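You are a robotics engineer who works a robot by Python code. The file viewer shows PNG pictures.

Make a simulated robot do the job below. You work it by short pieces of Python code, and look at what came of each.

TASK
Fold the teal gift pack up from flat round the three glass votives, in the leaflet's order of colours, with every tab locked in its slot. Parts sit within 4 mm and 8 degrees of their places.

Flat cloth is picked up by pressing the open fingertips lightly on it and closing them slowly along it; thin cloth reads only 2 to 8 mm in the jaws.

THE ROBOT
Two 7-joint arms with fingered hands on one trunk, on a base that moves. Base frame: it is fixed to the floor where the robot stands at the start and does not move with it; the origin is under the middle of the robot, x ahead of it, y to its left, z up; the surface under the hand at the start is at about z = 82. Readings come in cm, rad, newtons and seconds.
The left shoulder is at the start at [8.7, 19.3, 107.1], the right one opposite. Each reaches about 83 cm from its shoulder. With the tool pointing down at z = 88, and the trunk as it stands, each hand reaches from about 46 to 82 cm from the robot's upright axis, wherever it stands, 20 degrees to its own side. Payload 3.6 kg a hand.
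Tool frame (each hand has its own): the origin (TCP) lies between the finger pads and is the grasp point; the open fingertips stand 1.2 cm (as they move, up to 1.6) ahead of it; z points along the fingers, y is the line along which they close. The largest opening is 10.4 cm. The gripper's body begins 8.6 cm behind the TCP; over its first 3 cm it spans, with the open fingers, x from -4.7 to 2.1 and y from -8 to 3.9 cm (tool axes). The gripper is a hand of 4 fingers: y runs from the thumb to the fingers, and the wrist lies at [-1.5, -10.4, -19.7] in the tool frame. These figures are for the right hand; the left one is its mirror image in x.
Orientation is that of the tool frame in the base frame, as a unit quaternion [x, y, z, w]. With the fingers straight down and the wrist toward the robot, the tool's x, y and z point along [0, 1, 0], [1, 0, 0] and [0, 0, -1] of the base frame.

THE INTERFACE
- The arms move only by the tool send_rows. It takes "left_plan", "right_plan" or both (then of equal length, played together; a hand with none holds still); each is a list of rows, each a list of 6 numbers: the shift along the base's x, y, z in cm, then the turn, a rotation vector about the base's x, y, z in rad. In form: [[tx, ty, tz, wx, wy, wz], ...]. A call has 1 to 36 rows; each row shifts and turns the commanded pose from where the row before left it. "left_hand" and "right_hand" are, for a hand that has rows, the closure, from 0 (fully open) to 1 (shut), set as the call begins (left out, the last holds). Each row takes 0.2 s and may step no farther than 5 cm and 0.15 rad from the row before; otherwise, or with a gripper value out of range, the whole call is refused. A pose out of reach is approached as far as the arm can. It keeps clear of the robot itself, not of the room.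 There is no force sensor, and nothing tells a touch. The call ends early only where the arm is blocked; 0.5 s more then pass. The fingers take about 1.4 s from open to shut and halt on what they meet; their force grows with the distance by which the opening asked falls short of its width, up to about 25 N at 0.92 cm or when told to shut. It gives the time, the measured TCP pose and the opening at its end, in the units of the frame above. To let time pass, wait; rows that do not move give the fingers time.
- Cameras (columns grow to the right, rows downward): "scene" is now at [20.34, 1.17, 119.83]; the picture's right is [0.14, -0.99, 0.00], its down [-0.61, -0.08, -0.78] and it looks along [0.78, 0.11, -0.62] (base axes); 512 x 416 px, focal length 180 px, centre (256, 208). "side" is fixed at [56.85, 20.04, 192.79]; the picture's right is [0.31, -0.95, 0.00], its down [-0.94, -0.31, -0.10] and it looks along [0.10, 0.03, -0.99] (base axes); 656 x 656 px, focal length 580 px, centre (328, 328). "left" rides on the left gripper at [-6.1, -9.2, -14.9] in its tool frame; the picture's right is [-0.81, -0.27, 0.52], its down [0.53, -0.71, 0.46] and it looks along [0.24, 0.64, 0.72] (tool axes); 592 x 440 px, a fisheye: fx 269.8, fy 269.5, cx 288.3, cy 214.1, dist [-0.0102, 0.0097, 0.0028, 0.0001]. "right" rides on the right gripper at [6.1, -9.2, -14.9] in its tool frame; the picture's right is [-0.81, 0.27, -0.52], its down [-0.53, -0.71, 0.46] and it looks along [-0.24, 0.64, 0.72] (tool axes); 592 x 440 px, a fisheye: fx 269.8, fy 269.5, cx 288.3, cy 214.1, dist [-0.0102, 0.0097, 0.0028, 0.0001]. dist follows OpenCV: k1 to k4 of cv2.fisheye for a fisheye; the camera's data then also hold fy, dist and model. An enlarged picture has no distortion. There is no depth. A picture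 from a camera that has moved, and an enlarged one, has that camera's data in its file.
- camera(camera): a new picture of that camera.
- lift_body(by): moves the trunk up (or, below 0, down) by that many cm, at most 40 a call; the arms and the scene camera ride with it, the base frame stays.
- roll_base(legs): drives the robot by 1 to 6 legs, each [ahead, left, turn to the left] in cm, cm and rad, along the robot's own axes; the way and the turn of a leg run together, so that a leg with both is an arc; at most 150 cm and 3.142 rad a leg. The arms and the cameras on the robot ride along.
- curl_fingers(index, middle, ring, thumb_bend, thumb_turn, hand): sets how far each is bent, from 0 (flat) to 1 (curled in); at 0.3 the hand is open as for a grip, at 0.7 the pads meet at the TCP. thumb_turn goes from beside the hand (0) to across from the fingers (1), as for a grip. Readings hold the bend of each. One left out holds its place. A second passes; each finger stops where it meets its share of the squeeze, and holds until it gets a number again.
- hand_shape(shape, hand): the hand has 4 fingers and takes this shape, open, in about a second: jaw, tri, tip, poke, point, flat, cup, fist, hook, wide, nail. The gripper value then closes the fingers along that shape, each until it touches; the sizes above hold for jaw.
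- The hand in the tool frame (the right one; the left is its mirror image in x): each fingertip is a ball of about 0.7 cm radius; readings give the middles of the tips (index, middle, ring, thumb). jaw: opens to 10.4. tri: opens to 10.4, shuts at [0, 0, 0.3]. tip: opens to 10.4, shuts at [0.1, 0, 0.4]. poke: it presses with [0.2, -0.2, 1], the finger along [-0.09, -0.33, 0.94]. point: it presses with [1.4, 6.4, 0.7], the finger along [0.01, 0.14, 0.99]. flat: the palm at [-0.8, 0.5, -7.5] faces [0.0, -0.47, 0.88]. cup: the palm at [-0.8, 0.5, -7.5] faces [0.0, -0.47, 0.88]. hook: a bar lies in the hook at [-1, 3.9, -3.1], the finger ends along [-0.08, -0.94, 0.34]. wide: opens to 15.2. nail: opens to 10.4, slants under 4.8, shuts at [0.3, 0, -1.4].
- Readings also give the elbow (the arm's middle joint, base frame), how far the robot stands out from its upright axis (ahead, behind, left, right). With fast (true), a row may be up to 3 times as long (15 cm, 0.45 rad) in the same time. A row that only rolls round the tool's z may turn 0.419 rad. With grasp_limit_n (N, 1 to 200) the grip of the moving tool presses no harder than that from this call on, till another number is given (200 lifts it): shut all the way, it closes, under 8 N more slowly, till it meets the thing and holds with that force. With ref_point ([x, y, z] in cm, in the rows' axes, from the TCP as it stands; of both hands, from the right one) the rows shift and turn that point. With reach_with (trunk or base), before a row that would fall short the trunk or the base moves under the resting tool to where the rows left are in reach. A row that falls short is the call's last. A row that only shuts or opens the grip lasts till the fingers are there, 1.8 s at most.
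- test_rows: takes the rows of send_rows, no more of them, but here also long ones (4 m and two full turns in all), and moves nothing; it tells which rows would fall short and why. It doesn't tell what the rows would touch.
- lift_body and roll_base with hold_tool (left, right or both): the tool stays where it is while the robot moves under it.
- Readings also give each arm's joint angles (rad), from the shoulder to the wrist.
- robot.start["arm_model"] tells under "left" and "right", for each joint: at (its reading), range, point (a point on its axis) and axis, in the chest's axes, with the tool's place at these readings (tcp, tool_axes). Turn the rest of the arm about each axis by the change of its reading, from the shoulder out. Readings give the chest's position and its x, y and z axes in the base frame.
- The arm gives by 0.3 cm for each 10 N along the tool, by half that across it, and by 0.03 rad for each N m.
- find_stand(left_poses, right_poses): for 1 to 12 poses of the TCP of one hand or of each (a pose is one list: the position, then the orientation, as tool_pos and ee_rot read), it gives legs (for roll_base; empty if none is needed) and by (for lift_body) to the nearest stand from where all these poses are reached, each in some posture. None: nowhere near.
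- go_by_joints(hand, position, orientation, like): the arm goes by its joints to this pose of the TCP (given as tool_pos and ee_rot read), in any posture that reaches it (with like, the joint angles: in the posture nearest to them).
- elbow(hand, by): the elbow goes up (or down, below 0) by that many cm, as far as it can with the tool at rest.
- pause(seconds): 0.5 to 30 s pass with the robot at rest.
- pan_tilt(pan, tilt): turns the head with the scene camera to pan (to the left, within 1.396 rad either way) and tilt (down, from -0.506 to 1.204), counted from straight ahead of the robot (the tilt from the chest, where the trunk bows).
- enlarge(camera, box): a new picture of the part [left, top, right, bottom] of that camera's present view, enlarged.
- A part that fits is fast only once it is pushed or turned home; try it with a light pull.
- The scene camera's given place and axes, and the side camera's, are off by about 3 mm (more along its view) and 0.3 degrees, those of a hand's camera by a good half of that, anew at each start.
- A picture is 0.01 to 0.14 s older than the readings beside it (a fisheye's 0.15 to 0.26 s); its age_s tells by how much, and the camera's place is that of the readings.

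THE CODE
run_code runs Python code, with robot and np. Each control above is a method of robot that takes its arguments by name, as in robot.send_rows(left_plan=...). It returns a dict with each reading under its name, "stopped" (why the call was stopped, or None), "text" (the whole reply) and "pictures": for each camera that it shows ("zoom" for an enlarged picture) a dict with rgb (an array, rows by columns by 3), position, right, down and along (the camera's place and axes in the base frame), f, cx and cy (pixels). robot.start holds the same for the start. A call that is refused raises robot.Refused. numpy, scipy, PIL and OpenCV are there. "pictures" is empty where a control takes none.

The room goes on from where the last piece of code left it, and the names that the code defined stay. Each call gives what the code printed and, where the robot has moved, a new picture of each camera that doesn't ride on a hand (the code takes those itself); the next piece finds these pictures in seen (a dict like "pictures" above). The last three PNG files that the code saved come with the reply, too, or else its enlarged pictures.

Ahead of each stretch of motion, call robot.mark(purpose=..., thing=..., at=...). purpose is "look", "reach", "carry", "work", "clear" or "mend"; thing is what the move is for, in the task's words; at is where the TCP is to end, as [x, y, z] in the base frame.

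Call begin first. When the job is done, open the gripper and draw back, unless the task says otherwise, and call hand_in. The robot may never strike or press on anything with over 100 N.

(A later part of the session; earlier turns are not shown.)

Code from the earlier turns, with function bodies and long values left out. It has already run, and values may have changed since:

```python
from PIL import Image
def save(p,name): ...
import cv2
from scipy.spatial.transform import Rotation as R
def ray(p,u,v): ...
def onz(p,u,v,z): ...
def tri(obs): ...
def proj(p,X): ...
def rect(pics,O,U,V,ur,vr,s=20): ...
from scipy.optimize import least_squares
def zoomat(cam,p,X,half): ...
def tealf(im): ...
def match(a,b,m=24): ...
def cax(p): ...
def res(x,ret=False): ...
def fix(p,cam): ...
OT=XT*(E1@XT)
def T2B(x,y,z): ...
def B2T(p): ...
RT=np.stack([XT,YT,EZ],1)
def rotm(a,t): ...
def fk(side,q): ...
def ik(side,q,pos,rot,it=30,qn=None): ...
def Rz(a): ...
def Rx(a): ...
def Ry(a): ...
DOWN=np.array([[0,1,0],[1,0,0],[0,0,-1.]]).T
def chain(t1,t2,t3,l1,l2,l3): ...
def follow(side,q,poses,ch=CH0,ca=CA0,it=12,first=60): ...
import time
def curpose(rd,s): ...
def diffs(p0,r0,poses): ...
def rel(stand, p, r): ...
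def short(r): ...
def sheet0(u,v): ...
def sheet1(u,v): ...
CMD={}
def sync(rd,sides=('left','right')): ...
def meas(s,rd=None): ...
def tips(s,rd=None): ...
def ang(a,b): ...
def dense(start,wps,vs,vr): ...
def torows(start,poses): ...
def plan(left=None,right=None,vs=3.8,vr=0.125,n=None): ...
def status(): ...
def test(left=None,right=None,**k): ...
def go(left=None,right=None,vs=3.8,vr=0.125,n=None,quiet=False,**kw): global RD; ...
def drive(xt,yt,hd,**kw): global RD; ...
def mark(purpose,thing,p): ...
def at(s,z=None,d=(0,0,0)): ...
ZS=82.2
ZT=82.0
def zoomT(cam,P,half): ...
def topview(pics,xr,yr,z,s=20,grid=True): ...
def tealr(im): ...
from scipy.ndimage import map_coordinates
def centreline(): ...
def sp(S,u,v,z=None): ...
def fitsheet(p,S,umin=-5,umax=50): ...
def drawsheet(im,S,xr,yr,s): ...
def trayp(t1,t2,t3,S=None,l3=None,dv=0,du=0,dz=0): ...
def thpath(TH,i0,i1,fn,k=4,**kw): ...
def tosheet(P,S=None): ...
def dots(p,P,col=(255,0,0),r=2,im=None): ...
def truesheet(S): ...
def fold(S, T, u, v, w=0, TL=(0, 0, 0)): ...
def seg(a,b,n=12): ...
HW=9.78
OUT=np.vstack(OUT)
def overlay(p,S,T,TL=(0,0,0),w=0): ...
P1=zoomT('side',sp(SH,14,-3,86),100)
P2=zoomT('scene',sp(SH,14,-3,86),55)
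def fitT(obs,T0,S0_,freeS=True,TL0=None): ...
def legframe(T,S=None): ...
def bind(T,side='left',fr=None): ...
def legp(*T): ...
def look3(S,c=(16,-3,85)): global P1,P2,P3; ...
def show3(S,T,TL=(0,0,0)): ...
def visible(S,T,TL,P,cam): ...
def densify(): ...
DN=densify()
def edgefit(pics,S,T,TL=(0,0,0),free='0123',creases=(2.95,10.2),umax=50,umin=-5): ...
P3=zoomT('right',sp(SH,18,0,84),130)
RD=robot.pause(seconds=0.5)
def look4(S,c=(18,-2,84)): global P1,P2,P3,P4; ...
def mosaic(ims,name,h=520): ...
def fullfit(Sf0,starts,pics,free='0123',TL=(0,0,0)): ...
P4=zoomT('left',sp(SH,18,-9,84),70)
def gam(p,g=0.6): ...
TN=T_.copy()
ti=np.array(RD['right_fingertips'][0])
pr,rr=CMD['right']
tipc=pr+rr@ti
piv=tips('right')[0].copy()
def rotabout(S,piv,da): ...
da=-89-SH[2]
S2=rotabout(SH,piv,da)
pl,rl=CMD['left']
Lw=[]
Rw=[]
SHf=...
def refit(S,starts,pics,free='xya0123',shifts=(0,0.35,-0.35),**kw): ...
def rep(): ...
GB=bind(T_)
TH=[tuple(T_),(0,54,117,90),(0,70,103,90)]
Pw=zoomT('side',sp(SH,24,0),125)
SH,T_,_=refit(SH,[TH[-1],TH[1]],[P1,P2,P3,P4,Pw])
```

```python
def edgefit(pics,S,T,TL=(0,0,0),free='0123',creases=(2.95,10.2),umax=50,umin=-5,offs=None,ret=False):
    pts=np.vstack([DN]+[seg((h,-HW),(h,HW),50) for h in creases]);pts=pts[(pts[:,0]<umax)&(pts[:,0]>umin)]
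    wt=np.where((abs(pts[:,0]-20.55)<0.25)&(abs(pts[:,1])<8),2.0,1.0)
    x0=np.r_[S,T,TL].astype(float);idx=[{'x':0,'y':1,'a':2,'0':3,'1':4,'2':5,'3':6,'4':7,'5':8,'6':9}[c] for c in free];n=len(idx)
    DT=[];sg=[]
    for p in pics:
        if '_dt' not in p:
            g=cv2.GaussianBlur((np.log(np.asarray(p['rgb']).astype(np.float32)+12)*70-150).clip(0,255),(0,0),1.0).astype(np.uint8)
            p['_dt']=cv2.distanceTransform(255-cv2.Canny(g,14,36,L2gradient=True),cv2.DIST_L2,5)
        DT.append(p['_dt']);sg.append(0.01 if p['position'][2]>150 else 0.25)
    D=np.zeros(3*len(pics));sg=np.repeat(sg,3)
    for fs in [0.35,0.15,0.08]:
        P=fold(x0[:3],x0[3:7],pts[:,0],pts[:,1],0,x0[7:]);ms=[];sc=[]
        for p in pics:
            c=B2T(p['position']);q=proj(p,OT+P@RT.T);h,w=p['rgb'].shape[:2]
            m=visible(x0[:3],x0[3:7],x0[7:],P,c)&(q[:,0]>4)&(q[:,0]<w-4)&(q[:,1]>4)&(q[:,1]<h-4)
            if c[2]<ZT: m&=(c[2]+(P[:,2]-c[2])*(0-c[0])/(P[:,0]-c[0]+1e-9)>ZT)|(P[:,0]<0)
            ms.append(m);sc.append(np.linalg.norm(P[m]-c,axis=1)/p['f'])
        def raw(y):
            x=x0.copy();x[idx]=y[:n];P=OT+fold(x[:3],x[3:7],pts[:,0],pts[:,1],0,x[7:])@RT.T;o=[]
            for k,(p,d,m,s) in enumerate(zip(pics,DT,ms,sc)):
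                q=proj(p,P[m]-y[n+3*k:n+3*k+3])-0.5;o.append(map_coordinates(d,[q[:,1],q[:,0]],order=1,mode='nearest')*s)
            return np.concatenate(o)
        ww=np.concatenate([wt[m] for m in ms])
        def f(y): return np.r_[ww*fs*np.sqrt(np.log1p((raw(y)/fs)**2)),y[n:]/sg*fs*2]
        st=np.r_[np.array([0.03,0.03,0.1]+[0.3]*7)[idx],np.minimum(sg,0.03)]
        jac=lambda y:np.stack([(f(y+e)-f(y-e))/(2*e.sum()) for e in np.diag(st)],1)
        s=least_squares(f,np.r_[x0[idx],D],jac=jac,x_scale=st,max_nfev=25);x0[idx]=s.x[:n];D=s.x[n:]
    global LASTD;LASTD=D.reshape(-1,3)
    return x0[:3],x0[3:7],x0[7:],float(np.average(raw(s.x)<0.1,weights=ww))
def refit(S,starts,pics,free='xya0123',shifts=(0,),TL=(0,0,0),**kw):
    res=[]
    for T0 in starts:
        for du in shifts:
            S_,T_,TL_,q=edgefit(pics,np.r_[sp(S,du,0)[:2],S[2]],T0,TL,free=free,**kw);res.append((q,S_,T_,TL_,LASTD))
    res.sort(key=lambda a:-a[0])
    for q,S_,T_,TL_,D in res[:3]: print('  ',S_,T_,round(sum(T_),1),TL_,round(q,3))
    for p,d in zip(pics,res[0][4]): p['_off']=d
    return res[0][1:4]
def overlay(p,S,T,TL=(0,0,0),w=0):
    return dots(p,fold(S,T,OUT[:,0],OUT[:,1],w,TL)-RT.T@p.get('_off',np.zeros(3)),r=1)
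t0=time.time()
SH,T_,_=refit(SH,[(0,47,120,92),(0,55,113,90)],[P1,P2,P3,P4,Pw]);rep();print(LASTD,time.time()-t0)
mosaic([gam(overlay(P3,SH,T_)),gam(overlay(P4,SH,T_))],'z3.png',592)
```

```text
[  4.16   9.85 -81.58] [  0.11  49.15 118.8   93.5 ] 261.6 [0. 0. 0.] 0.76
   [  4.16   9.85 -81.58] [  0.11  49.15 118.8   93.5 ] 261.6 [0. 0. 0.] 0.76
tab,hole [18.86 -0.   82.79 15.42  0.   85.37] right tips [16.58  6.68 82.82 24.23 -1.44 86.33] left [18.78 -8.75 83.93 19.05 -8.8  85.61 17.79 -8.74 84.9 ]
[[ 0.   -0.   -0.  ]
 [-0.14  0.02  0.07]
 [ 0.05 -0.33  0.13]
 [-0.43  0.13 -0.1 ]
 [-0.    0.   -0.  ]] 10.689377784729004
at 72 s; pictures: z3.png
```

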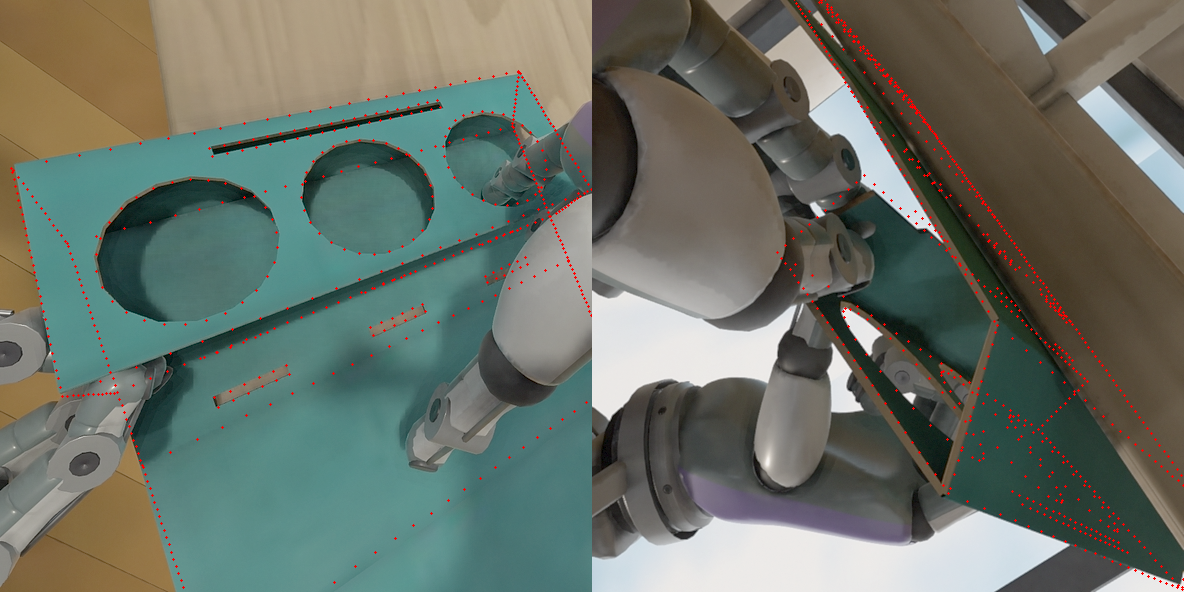

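```python
GB=bind(T_);print('grip offset',GB[0],np.degrees(R.from_matrix(GB[1]).as_rotvec()))
mark('work','teal gift pack',legp(0,70,101,92)[0])
go(right=[at('right',d=(0,0,-0.55))],n=2);print(tips('right')[:,2],RD['right_fingertips'][0])
go(left=[legp(0,70,101,92)],n=5);print(RD['left_fingertips'],tips('right')[:,2])
look4(SH);Pw=zoomT('side',sp(SH,24,0),125)
SH,T_,_=refit(SH,[(0,68,103,92),(0,52,117,92)],[P1,P2,P3,P4,Pw]);rep()
mosaic([overlay(P1,SH,T_),overlay(P2,SH,T_)],'z1.png',600);mosaic([gam(overlay(P3,SH,T_)),gam(P4)],'z3.png',592)
Image.fromarray(gam(zoomT('scene',sp(SH,19.5,5,85),16))).save('z2.png')
```

```text
grip offset [ 0.12 -0.31 -0.04] [-7.02 -0.75 16.13]
t 72.5 rows 2
left pos [-2.15 -9.64 84.93] dev [ 0.06 -0.1   0.09] rotdev [-0.05 -0.04  0.17] w 0.0 q [ 1.79  0.68 -1.81  2.05 -0.78 -0.52  0.28]
right pos [10.07 -9.79 84.62] dev [-0.16  0.03  0.66] rotdev [ 1.19 -0.56  0.12] w 10.07 q [ 2.16  0.48 -1.59  1.19 -1.66  1.2  -2.88]
[82.79 90.39 90.9  86.15] [0.66, 5.58, 0.32]
t 73.9 rows 5
left pos [ -1.9  -10.46  85.12] dev [0.16 0.09 0.08] rotdev [-0.09 -0.07  0.1 ] w 0.0 q [ 1.83  0.65 -1.84  2.05 -0.71 -0.56  0.23]
right pos [10.1  -9.78 84.6 ] dev [-0.13  0.04  0.64] rotdev [ 1.39 -0.67 -0.  ] w 10.01 q [ 2.16  0.48 -1.58  1.2  -1.66  1.19 -2.88]
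[[-1.12, 0.42, 0.51], [0.79, 0.53, 0.35], [2.54, -0.45, -6.6], [-0.2, -0.56, 0.28]] [82.81 90.28 90.88 86.11]
   [  3.66   9.53 -79.74] [ -0.45  59.65 109.93 100.18] 269.3 [0. 0. 0.] 0.777
   [  3.66   9.53 -79.74] [ -0.45  59.65 109.93 100.18] 269.3 [0. 0. 0.] 0.777
tab,hole [18.9   0.   82.86 15.88 -0.   85.54] right tips [16.49  6.55 82.81 23.66 -1.65 86.11] left [18.99 -8.58 83.94 19.37 -8.77 85.81 18.14 -8.66 85.01]
at 74 s; pictures: scene, side, z1.png, z3.png, z2.png
```

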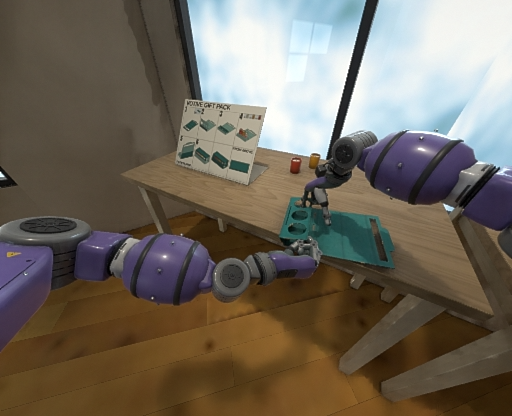

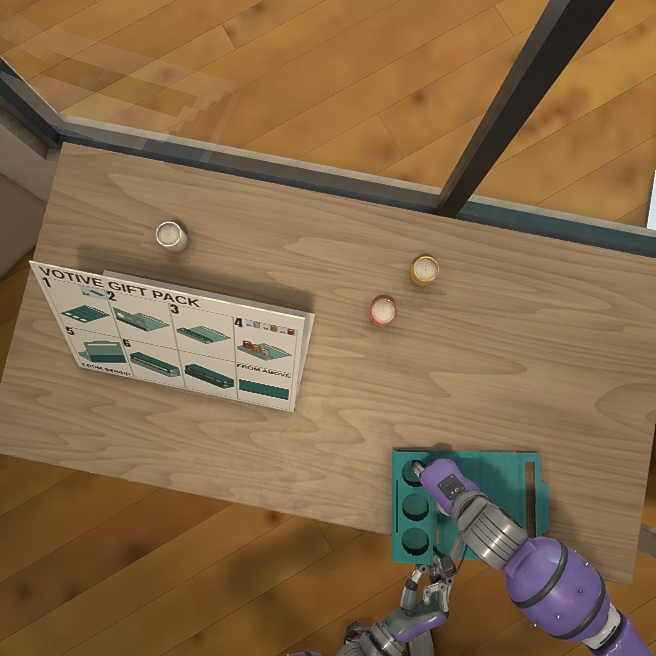

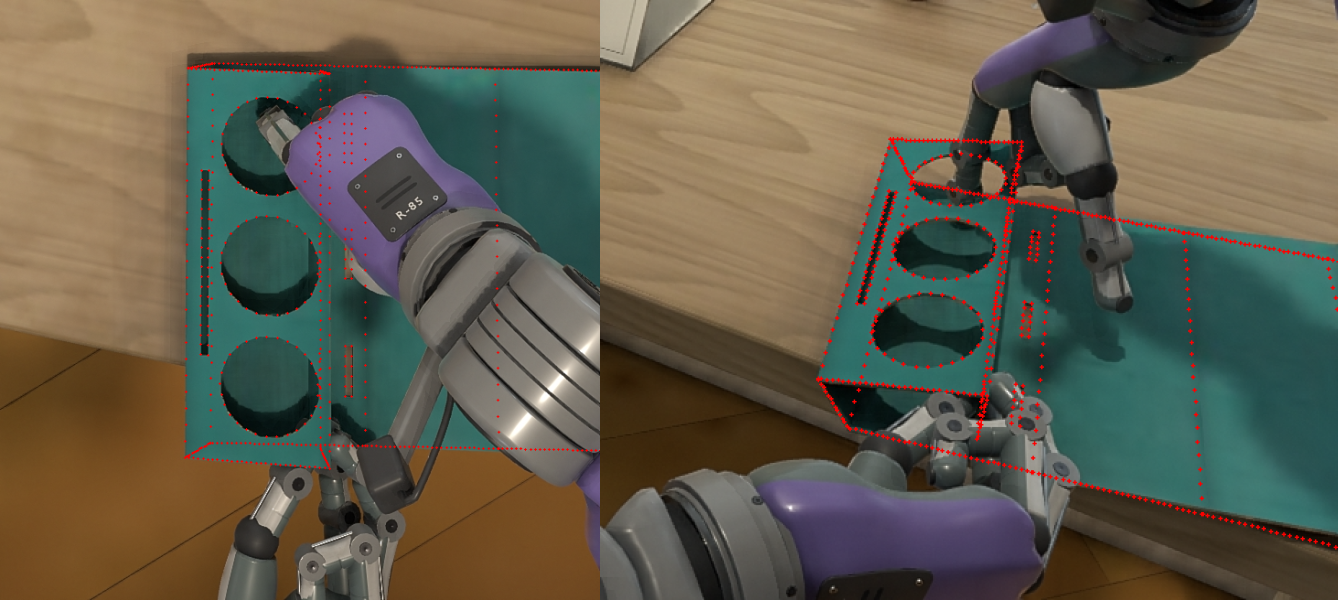

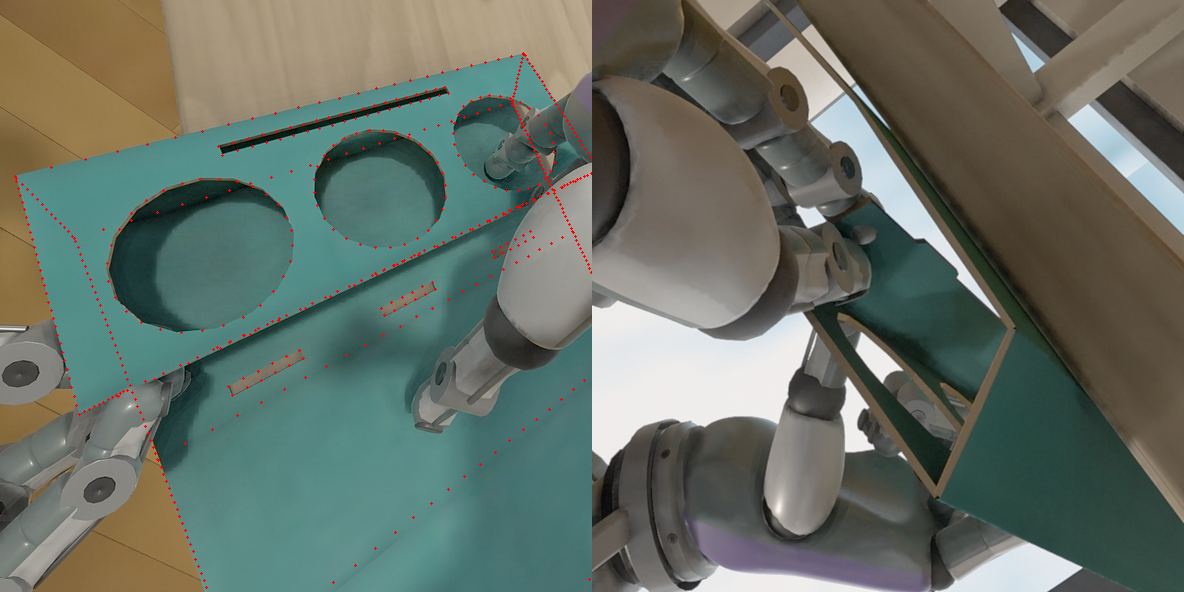

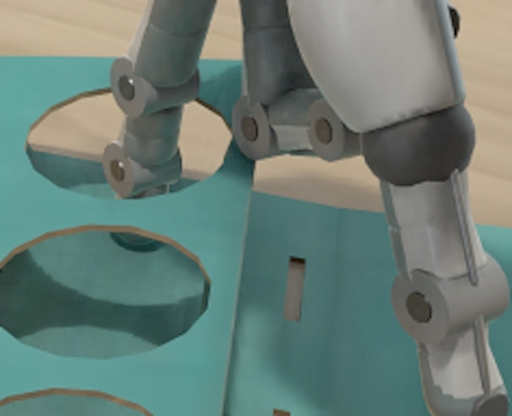

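```python
def lmove(du=0,dz=0,dv=0,droll=0):
    p,r=CMD['left'];d=sp(SH,du,dv,dz)-sp(SH,0,0,0);ax=sp(SH,0,1,0)-sp(SH,0,0,0)
    return p+d,R.from_rotvec(ax*np.radians(droll)).as_matrix()@r
mark('work','teal gift pack',lmove(1.5,-0.4)[0])
go(left=[lmove(0.3,-0.35),lmove(1.5,-0.4)],n=5);print(RD['left_fingertips'],tips('right')[:,2])
def lookfit(starts):
    global SH,T_,Pw
    look4(SH);Pw=zoomT('side',sp(SH,24,0),125)
    SH,T_,_=refit(SH,starts,[P1,P2,P3,P4,Pw]);rep()
    mosaic([overlay(P1,SH,T_),overlay(P2,SH,T_)],'z1.png',600);mosaic([gam(P3),gam(overlay(P4,SH,T_))],'z3.png',592)
lookfit([(0,78,97,92),(0,66,106,95)])
Image.fromarray(gam(zoomT('scene',sp(SH,19.5,5,85),16))).save('z2.png')
```

```text
t 75.4 rows 5
left pos [ -1.5  -11.97  84.77] dev [0.29 0.05 0.13] rotdev [-0.01 -0.23  0.01] w 0.0 q [ 1.83  0.59 -1.85  2.04 -0.7  -0.59  0.21]
right pos [10.08 -9.76 84.6 ] dev [-0.15  0.06  0.64] rotdev [ 1.39 -0.67 -0.  ] w 9.9 q [ 2.16  0.48 -1.58  1.2  -1.66  1.19 -2.88]
[[-1.12, 0.42, 0.51], [1.25, 0.48, 0.21], [2.54, -0.45, -6.6], [-0.2, -0.56, 0.28]] [82.87 90.36 90.88 86.11]
   [  2.29   9.58 -75.89] [ -2.47  84.33  91.93 104.11] 277.9 [0. 0. 0.] 0.768
   [  2.4    9.15 -75.9 ] [ -1.98  75.46 100.28 104.12] 277.9 [0. 0. 0.] 0.762
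tab,hole [19.67 -0.   82.43 17.11 -0.   85.33] right tips [17.26  6.72 82.87 23.85 -1.93 86.11] left [20.31 -8.5  83.59 20.68 -8.86 85.93 19.46 -8.53 84.66]
at 76 s; pictures: scene, side, z1.png, z3.png, z2.png
```

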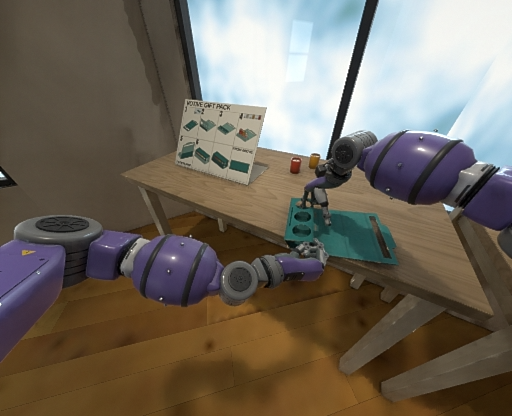

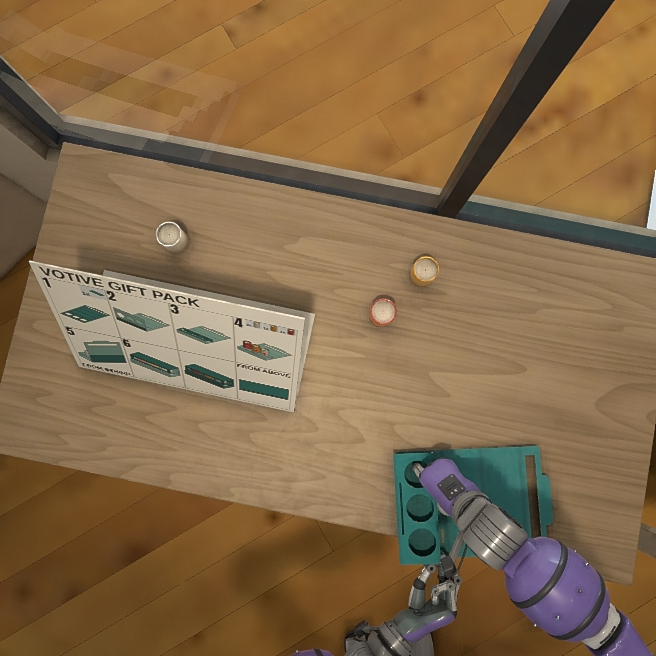

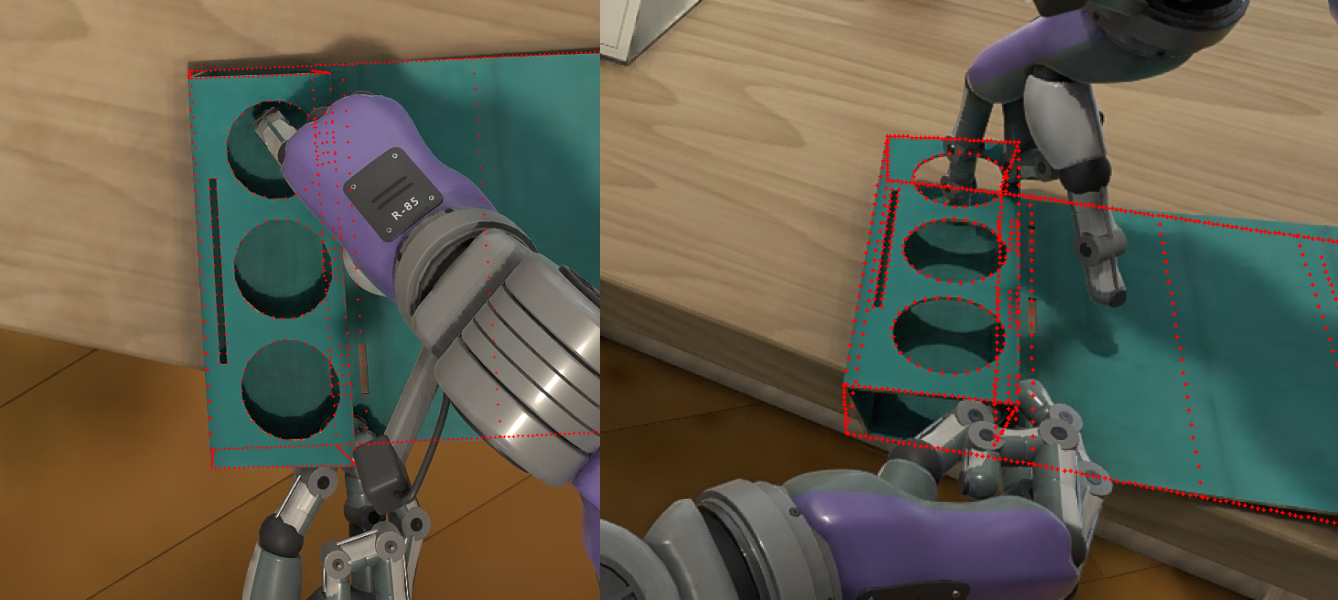

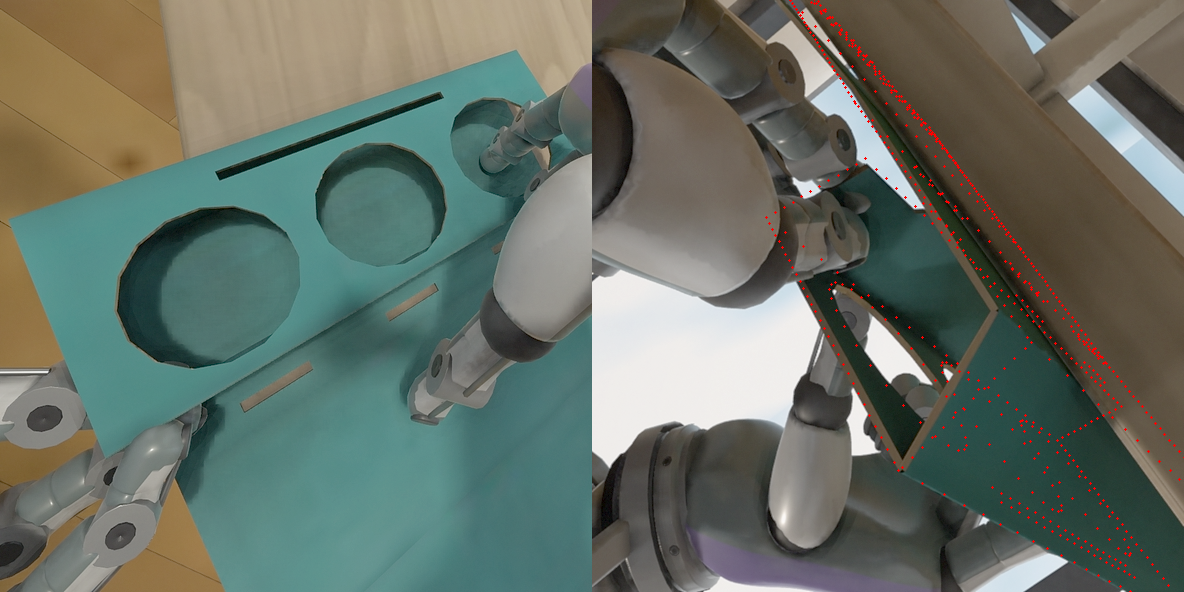

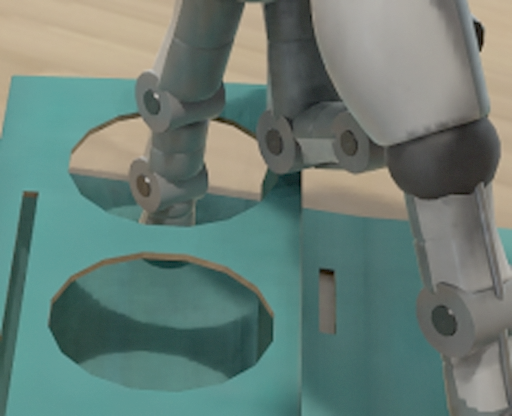

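```python
def slotblobs(p,S):
    r=tealr(p['rgb']);n,lab,st,ce=cv2.connectedComponentsWithStats((r<0.05).astype(np.uint8));out=[]
    for i in range(1,n):
        if 40<st[i,4]<4000:
            P=B2T(onz(p,ce[i][0]+.5,ce[i][1]+.5,ZS-0.05));q=tosheet(P,S)[0]
            if 18<q[0]<23.5 and min(abs(q[1]-c) for c in(-6,0,6))<0.8: out.append((q[:2].round(2),int(st[i,4])))
    return out
for p in [P1,P2,P3]: print(slotblobs(p,SH))
SH=np.r_[sp(SH,0.95,0)[:2],SH[2]]
SH,T_,_=refit(SH,[(0,65,110,100),(0,62,112,90)],[P1,P2,P3,P4],free='xya123',umax=23);rep();print(LASTD)
mosaic([overlay(P1,SH,T_),overlay(P2,SH,T_)],'z1.png',600);mosaic([gam(overlay(P3,SH,T_)),gam(overlay(P4,SH,T_))],'z3.png',592)
mosaic([gam(zoomT('left',sp(SH,19.3,-9,84),40)),gam(zoomT('right',sp(SH,19.5,-8,84),55))],'z2.png',592)
```

```text
[(array([21.46, -5.94]), 423)]
[(array([21.47,  5.77]), 70), (array([21.48, -0.27]), 119)]
[(array([21.36,  0.02]), 451), (array([21.34, -5.88]), 762)]
   [  2.55   8.74 -75.91] [  0.    64.82 108.21 104.88] 277.9 [0. 0. 0.] 0.855
   [  2.54   8.74 -75.91] [  0.    64.87 108.64 104.53] 278.1 [0. 0. 0.] 0.854
tab,hole [18.76 -0.   82.61 16.2  -0.   85.46] right tips [16.37  6.68 82.87 22.97 -1.97 86.11] left [19.43 -8.53 83.59 19.8  -8.9  85.93 18.58 -8.57 84.66]
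[[ 0.    0.   -0.  ]
 [ 0.01  0.04 -0.01]
 [-0.08 -0.11  0.14]
 [-0.13 -0.12 -0.08]]
at 76 s; pictures: z1.png, z3.png, z2.png
```

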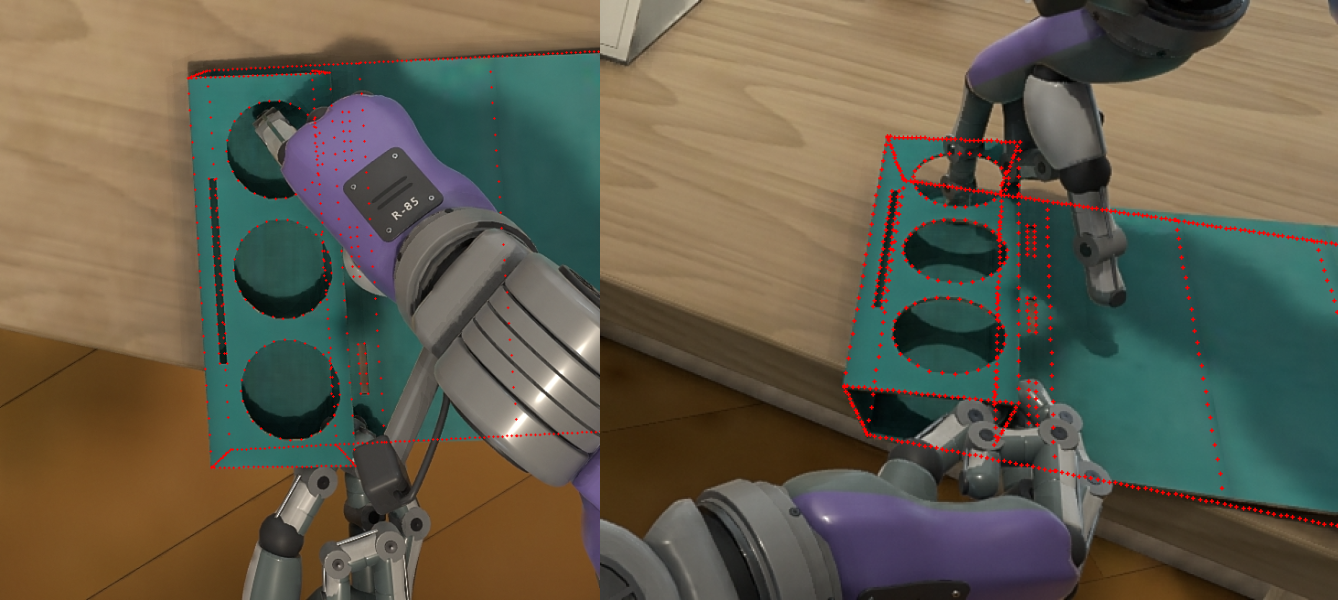

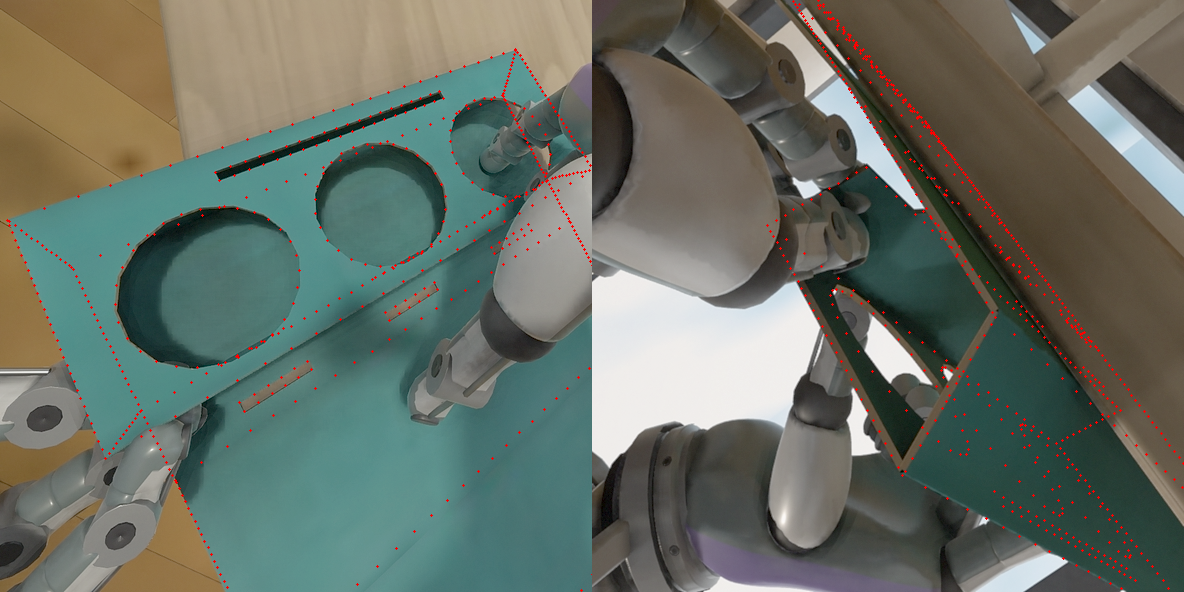

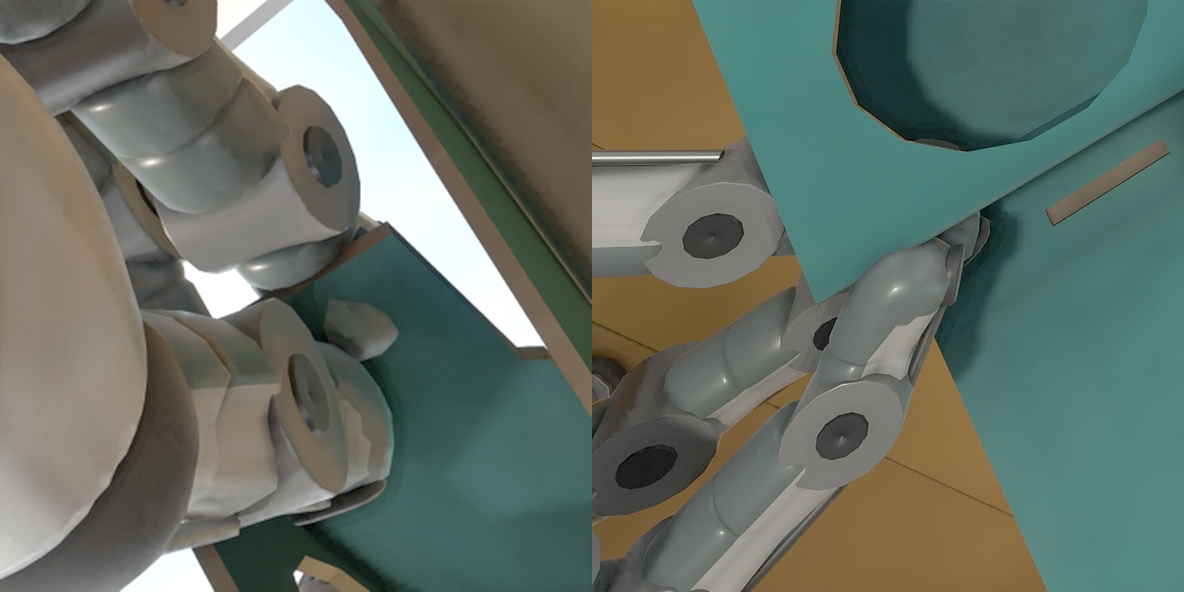

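```python
piv=sp(SH,16.4,8,ZS);da=-89-SH[2];S2=rotabout(SH,piv,da);print('sheet goal',S2,'near edge xt',sp(S2,[13,37],[-9.78,-9.78])[:,0])
pl,rl=CMD['left'];pr,rr=CMD['right'];ti=np.array([0.58,5.9,0.33]);tipc=pr+rr@ti
Lw=[(pl,rl,0.001)]+[(piv+Rz(da*s)@(pl-piv)+[0,0,0.0],rl) for s in [0.02,0.35,0.7,1.0]]
r2=Rz(47)@DOWN@Rx(21)
tm=sp(S2,16.5,-0.2,87.3)
Rw=[(tipc*[1,1,0]+[0,0,84.3]-rr@ti,rr),(tipc*[1,1,0]+[0,0,87.3]-rr@ti,rr),(tm-r2@ti,r2)]
Lw=Lw[1:]
if test(left=Lw,right=Rw+[(tm-r2@ti-[0,0,5],r2)]):
    mark('mend','teal gift pack',tm-r2@ti-[0,0,4.5])
    go(right=Rw[:1],n=2,quiet=True)
    go(left=Lw,right=Rw[1:],n=9);print(RD['left_fingertips'],tips('right')[:,2])
    SH=S2;look4(SH);Pw=zoomT('side',sp(SH,24,0),125)
    for p in [P1,P2,P3]: print(slotblobs(p,SH))
    mosaic([overlay(P1,SH,T_),overlay(P2,SH,T_)],'z1.png',600);mosaic([gam(P3),gam(P4)],'z3.png',592)
```

```text
sheet goal [  6.01  11.03 -89.  ] near edge xt [-3.54 -3.12]
test 6 rows: every row is in reach
t 78.8 rows 9
left pos [-3.03 -8.29 84.61] dev [-0.11 -0.09 -0.03] rotdev [ 0.16  0.1  -0.13] w 0.0 q [ 1.81  0.73 -1.83  2.08 -0.79 -0.51  0.28]
right pos [ 2.75 -9.76 89.7 ] dev [-0.1   0.05 -0.02] rotdev [-0.   -0.09 -0.06] w 10.32 q [ 2.29  0.53 -1.6   1.48 -1.6   1.37 -2.64]
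[[-0.9, 0.39, 0.51], [0.94, 0.64, 0.35], [2.54, -0.45, -6.6], [-0.05, -0.73, 0.29]] [87.37 95.37 95.9  91.8 ]
[(array([18.19,  5.82]), 362)]
[(array([18.24,  5.8 ]), 64), (array([19.22, -0.05]), 69)]
[(array([19.12, -0.27]), 236), (array([20.08, -6.16]), 376)]
at 79 s; pictures: scene, side, z1.png, z3.png
```

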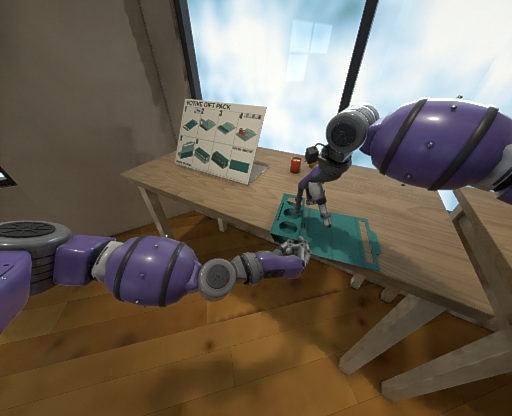

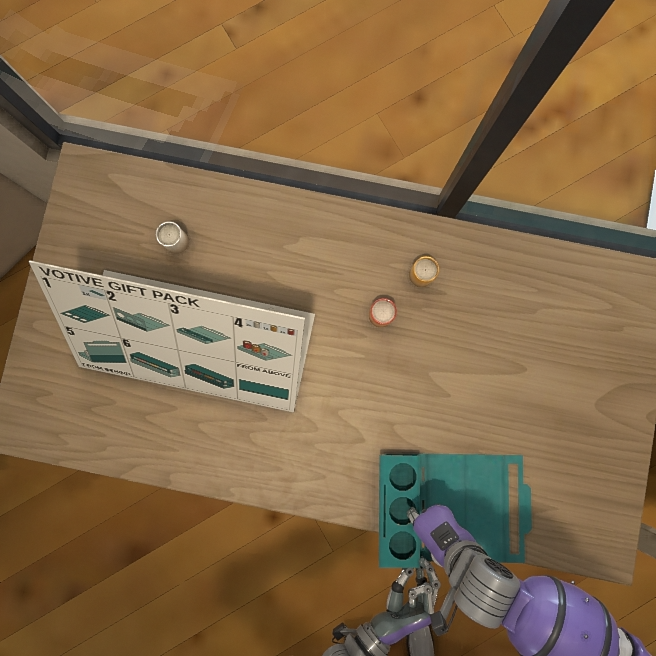

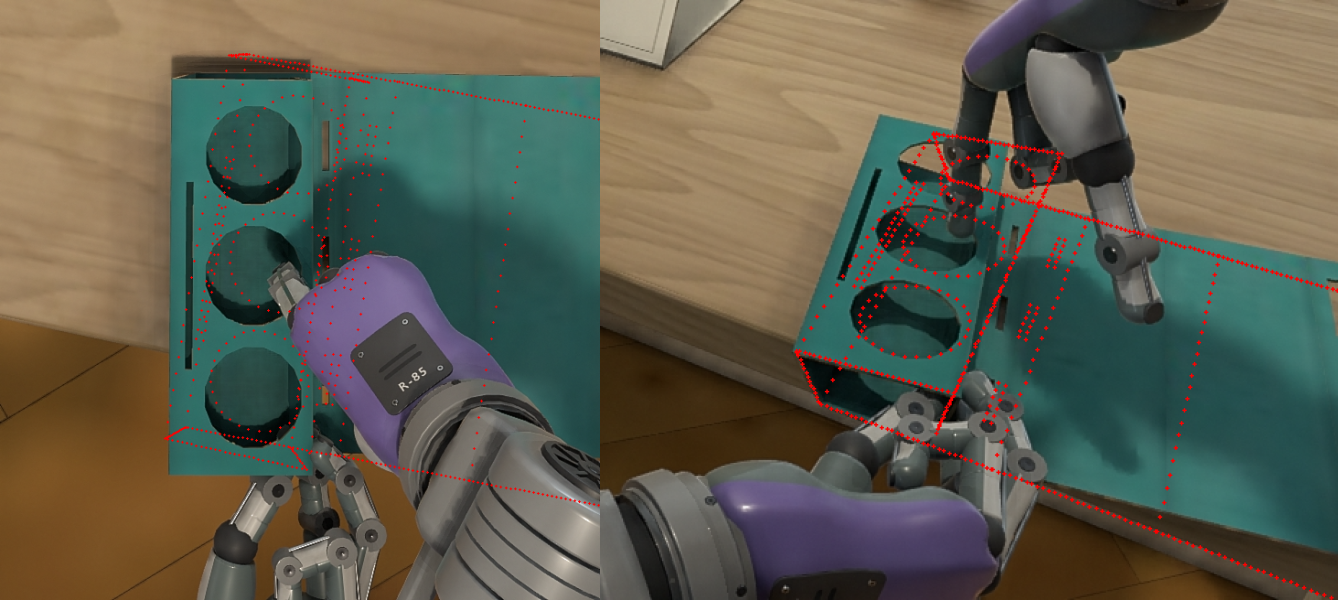

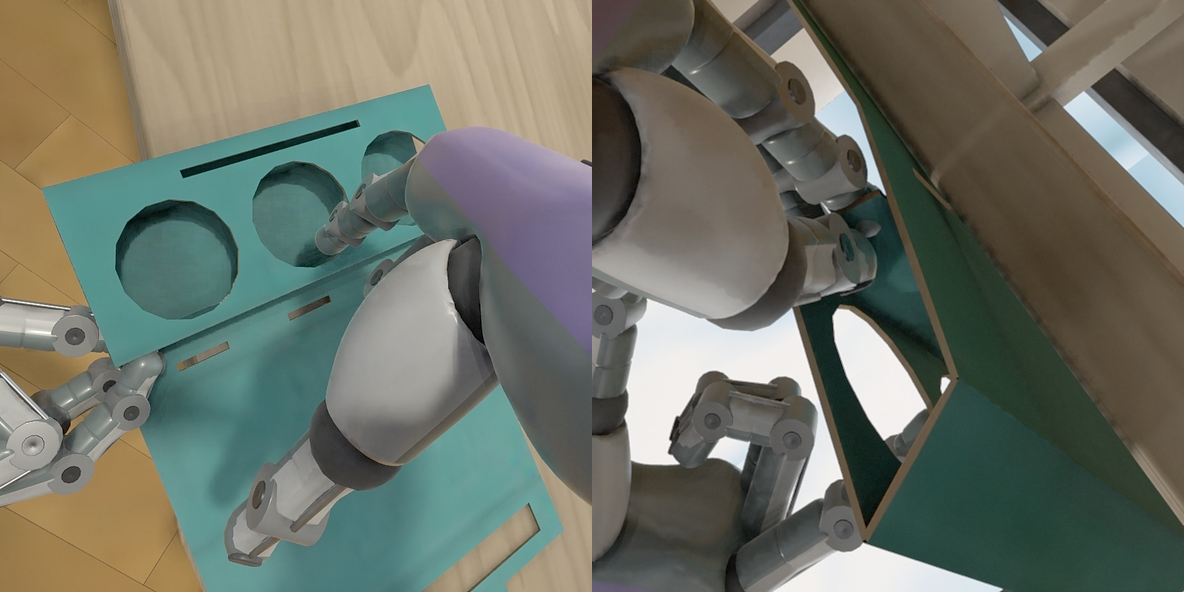

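```python
def slotinit(S,pics):
    B=np.array([b[0] for p in pics for b in slotblobs(p,S)]);c=np.array([min((-6,0,6),key=lambda k:abs(k-v)) for v in B[:,1]],float)
    a,b=np.polyfit(c,B[:,0],1) if np.ptp(c)>1 else (0,B[:,0].mean())
    m=sp(S,b,(B[:,1]-c).mean());S1=np.array([0,0,S[2]-np.degrees(np.arctan(a))]);S1[:2]=m[:2]-sp(S1,20.55,0)[:2];return S1
SH=slotinit(SH,[P1,P2,P3]);print(SH)
SH,T_,_=refit(SH,[(12,58,112,95),(6,60,112,100)],[P1,P2,P3,P4],umax=23);rep();print(LASTD)
mosaic([overlay(P1,SH,T_),overlay(P2,SH,T_)],'z1.png',600);mosaic([gam(overlay(P3,SH,T_)),gam(overlay(P4,SH,T_))],'z3.png',592)
print(sp(SH,[13,21,37],[-9.78]*3)[:,0])
```

```text
[  2.65  12.12 -80.14]
   [  2.56  12.12 -79.59] [ 10.03  53.36 119.47  86.8 ] 269.7 [0. 0. 0.] 0.885
   [  2.56  12.12 -79.59] [ 10.03  53.35 119.53  86.78] 269.7 [0. 0. 0.] 0.882
tab,hole [19.32  0.   82.72 16.28 -0.   86.12] right tips [17.83  0.04 87.37 25.09 -8.19 91.8 ] left [19.38 -8.73 83.65 19.89 -8.95 85.43 18.39 -8.78 84.67]
[[ 0.   -0.   -0.  ]
 [ 0.11  0.1  -0.06]
 [ 0.12 -0.04  0.21]
 [-0.2   0.12  0.14]]
[-4.71 -3.26 -0.37]
at 79 s; pictures: z1.png, z3.png
```

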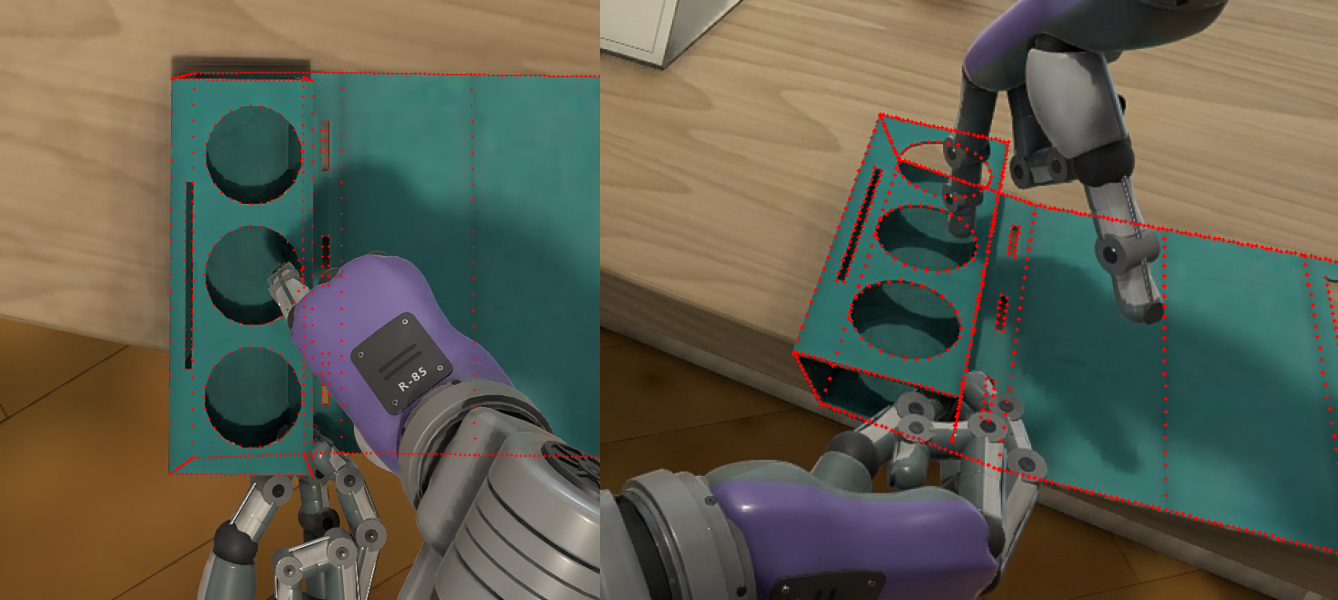

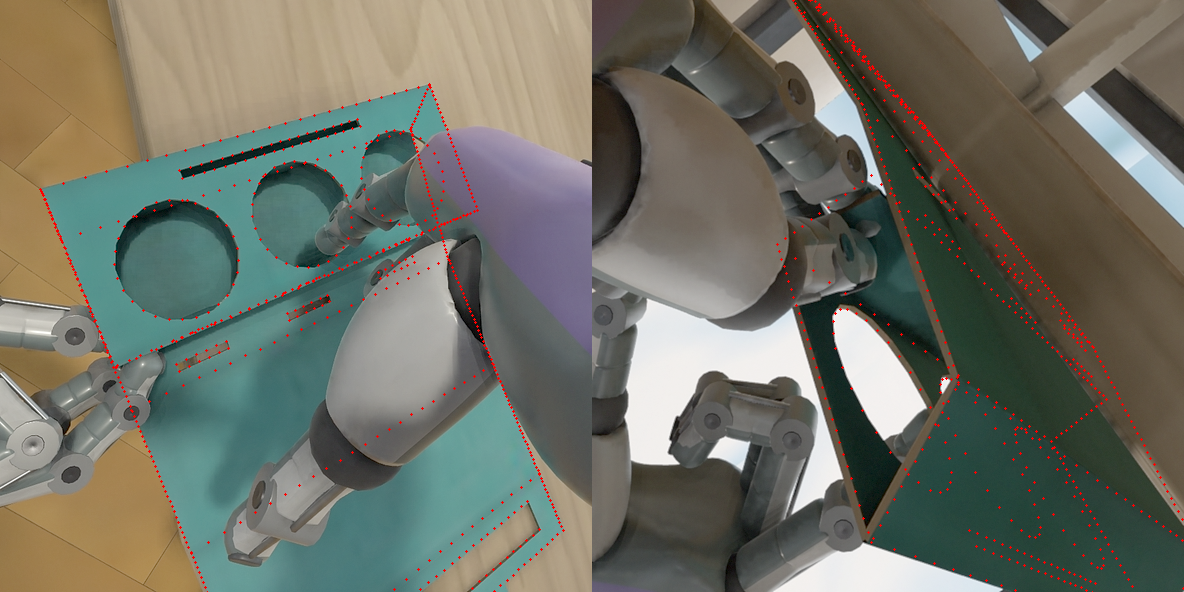

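```python
GB=bind(T_);print('grip offset',GB[0],np.degrees(R.from_matrix(GB[1]).as_rotvec()))
tm=sp(SH,17.25,-0.1,82.15);pm=tm-r2@ti
Rw=[(pm+[0,0,4.6],r2),(pm+[0,0,1.5],r2),(pm,r2,0.6)]
pl,rl=CMD['left'];Lw=[(pl,rl),lmove(0.1,0),lmove(0.5,0.0)]
if test(right=Rw,left=Lw):
    mark('reach','teal gift pack',pm)
    go(right=Rw,left=[lmove(0.02,0)+(0.01,),lmove(0.5,0)+(0.5,)],n=9);print(RD['left_fingertips'],RD['right_fingertips'][0],tips('right')[:,2])
def lookfit(starts,free='xya123'):
    global SH,T_
    look4(SH)
    try: SH=slotinit(SH,[P1,P2,P3])
    except Exception as e: print('no slots',e)
    SH,T_,_=refit(SH,starts,[P1,P2,P3,P4],free=free,umax=23);rep()
    mosaic([overlay(P1,SH,T_),overlay(P2,SH,T_)],'z1.png',600);mosaic([gam(P3),gam(overlay(P4,SH,T_))],'z3.png',592)
lookfit([(0,60,112,95)],free='xya0123')
```

```text
grip offset [-0.07 -0.32  0.05] [-9.03 -0.19  9.49]
test 5 rows: every row is in reach
t 81.1 rows 9
left pos [-2.78 -8.75 84.68] dev [ 0.04 -0.06  0.04] rotdev [-0.17 -0.06  0.02] w 0.0 q [ 1.81  0.71 -1.83  2.08 -0.78 -0.52  0.27]
right pos [ 2.26 -9.32 85.2 ] dev [-0.07 -0.12  0.63] rotdev [ 1.05 -0.55  0.02] w 10.06 q [ 2.21  0.53 -1.63  1.51 -1.68  1.28 -2.6 ]
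[[-0.9, 0.39, 0.51], [1.1, 0.64, 0.31], [2.54, -0.45, -6.6], [-0.05, -0.73, 0.29]] [0.68, 5.62, 0.32] [82.99 90.89 91.41 87.16]
   [  2.07  11.78 -77.84] [  0.98  64.14 106.85 100.2 ] 272.2 [0. 0. 0.] 0.802
tab,hole [19.08  0.   82.86 16.2  -0.   85.69] right tips [17.15 -0.41 82.99 24.04 -8.85 87.16] left [19.39 -8.62 83.72 19.9  -8.89 85.66 18.39 -8.64 84.74]
at 81 s; pictures: scene, side, z1.png, z3.png
```

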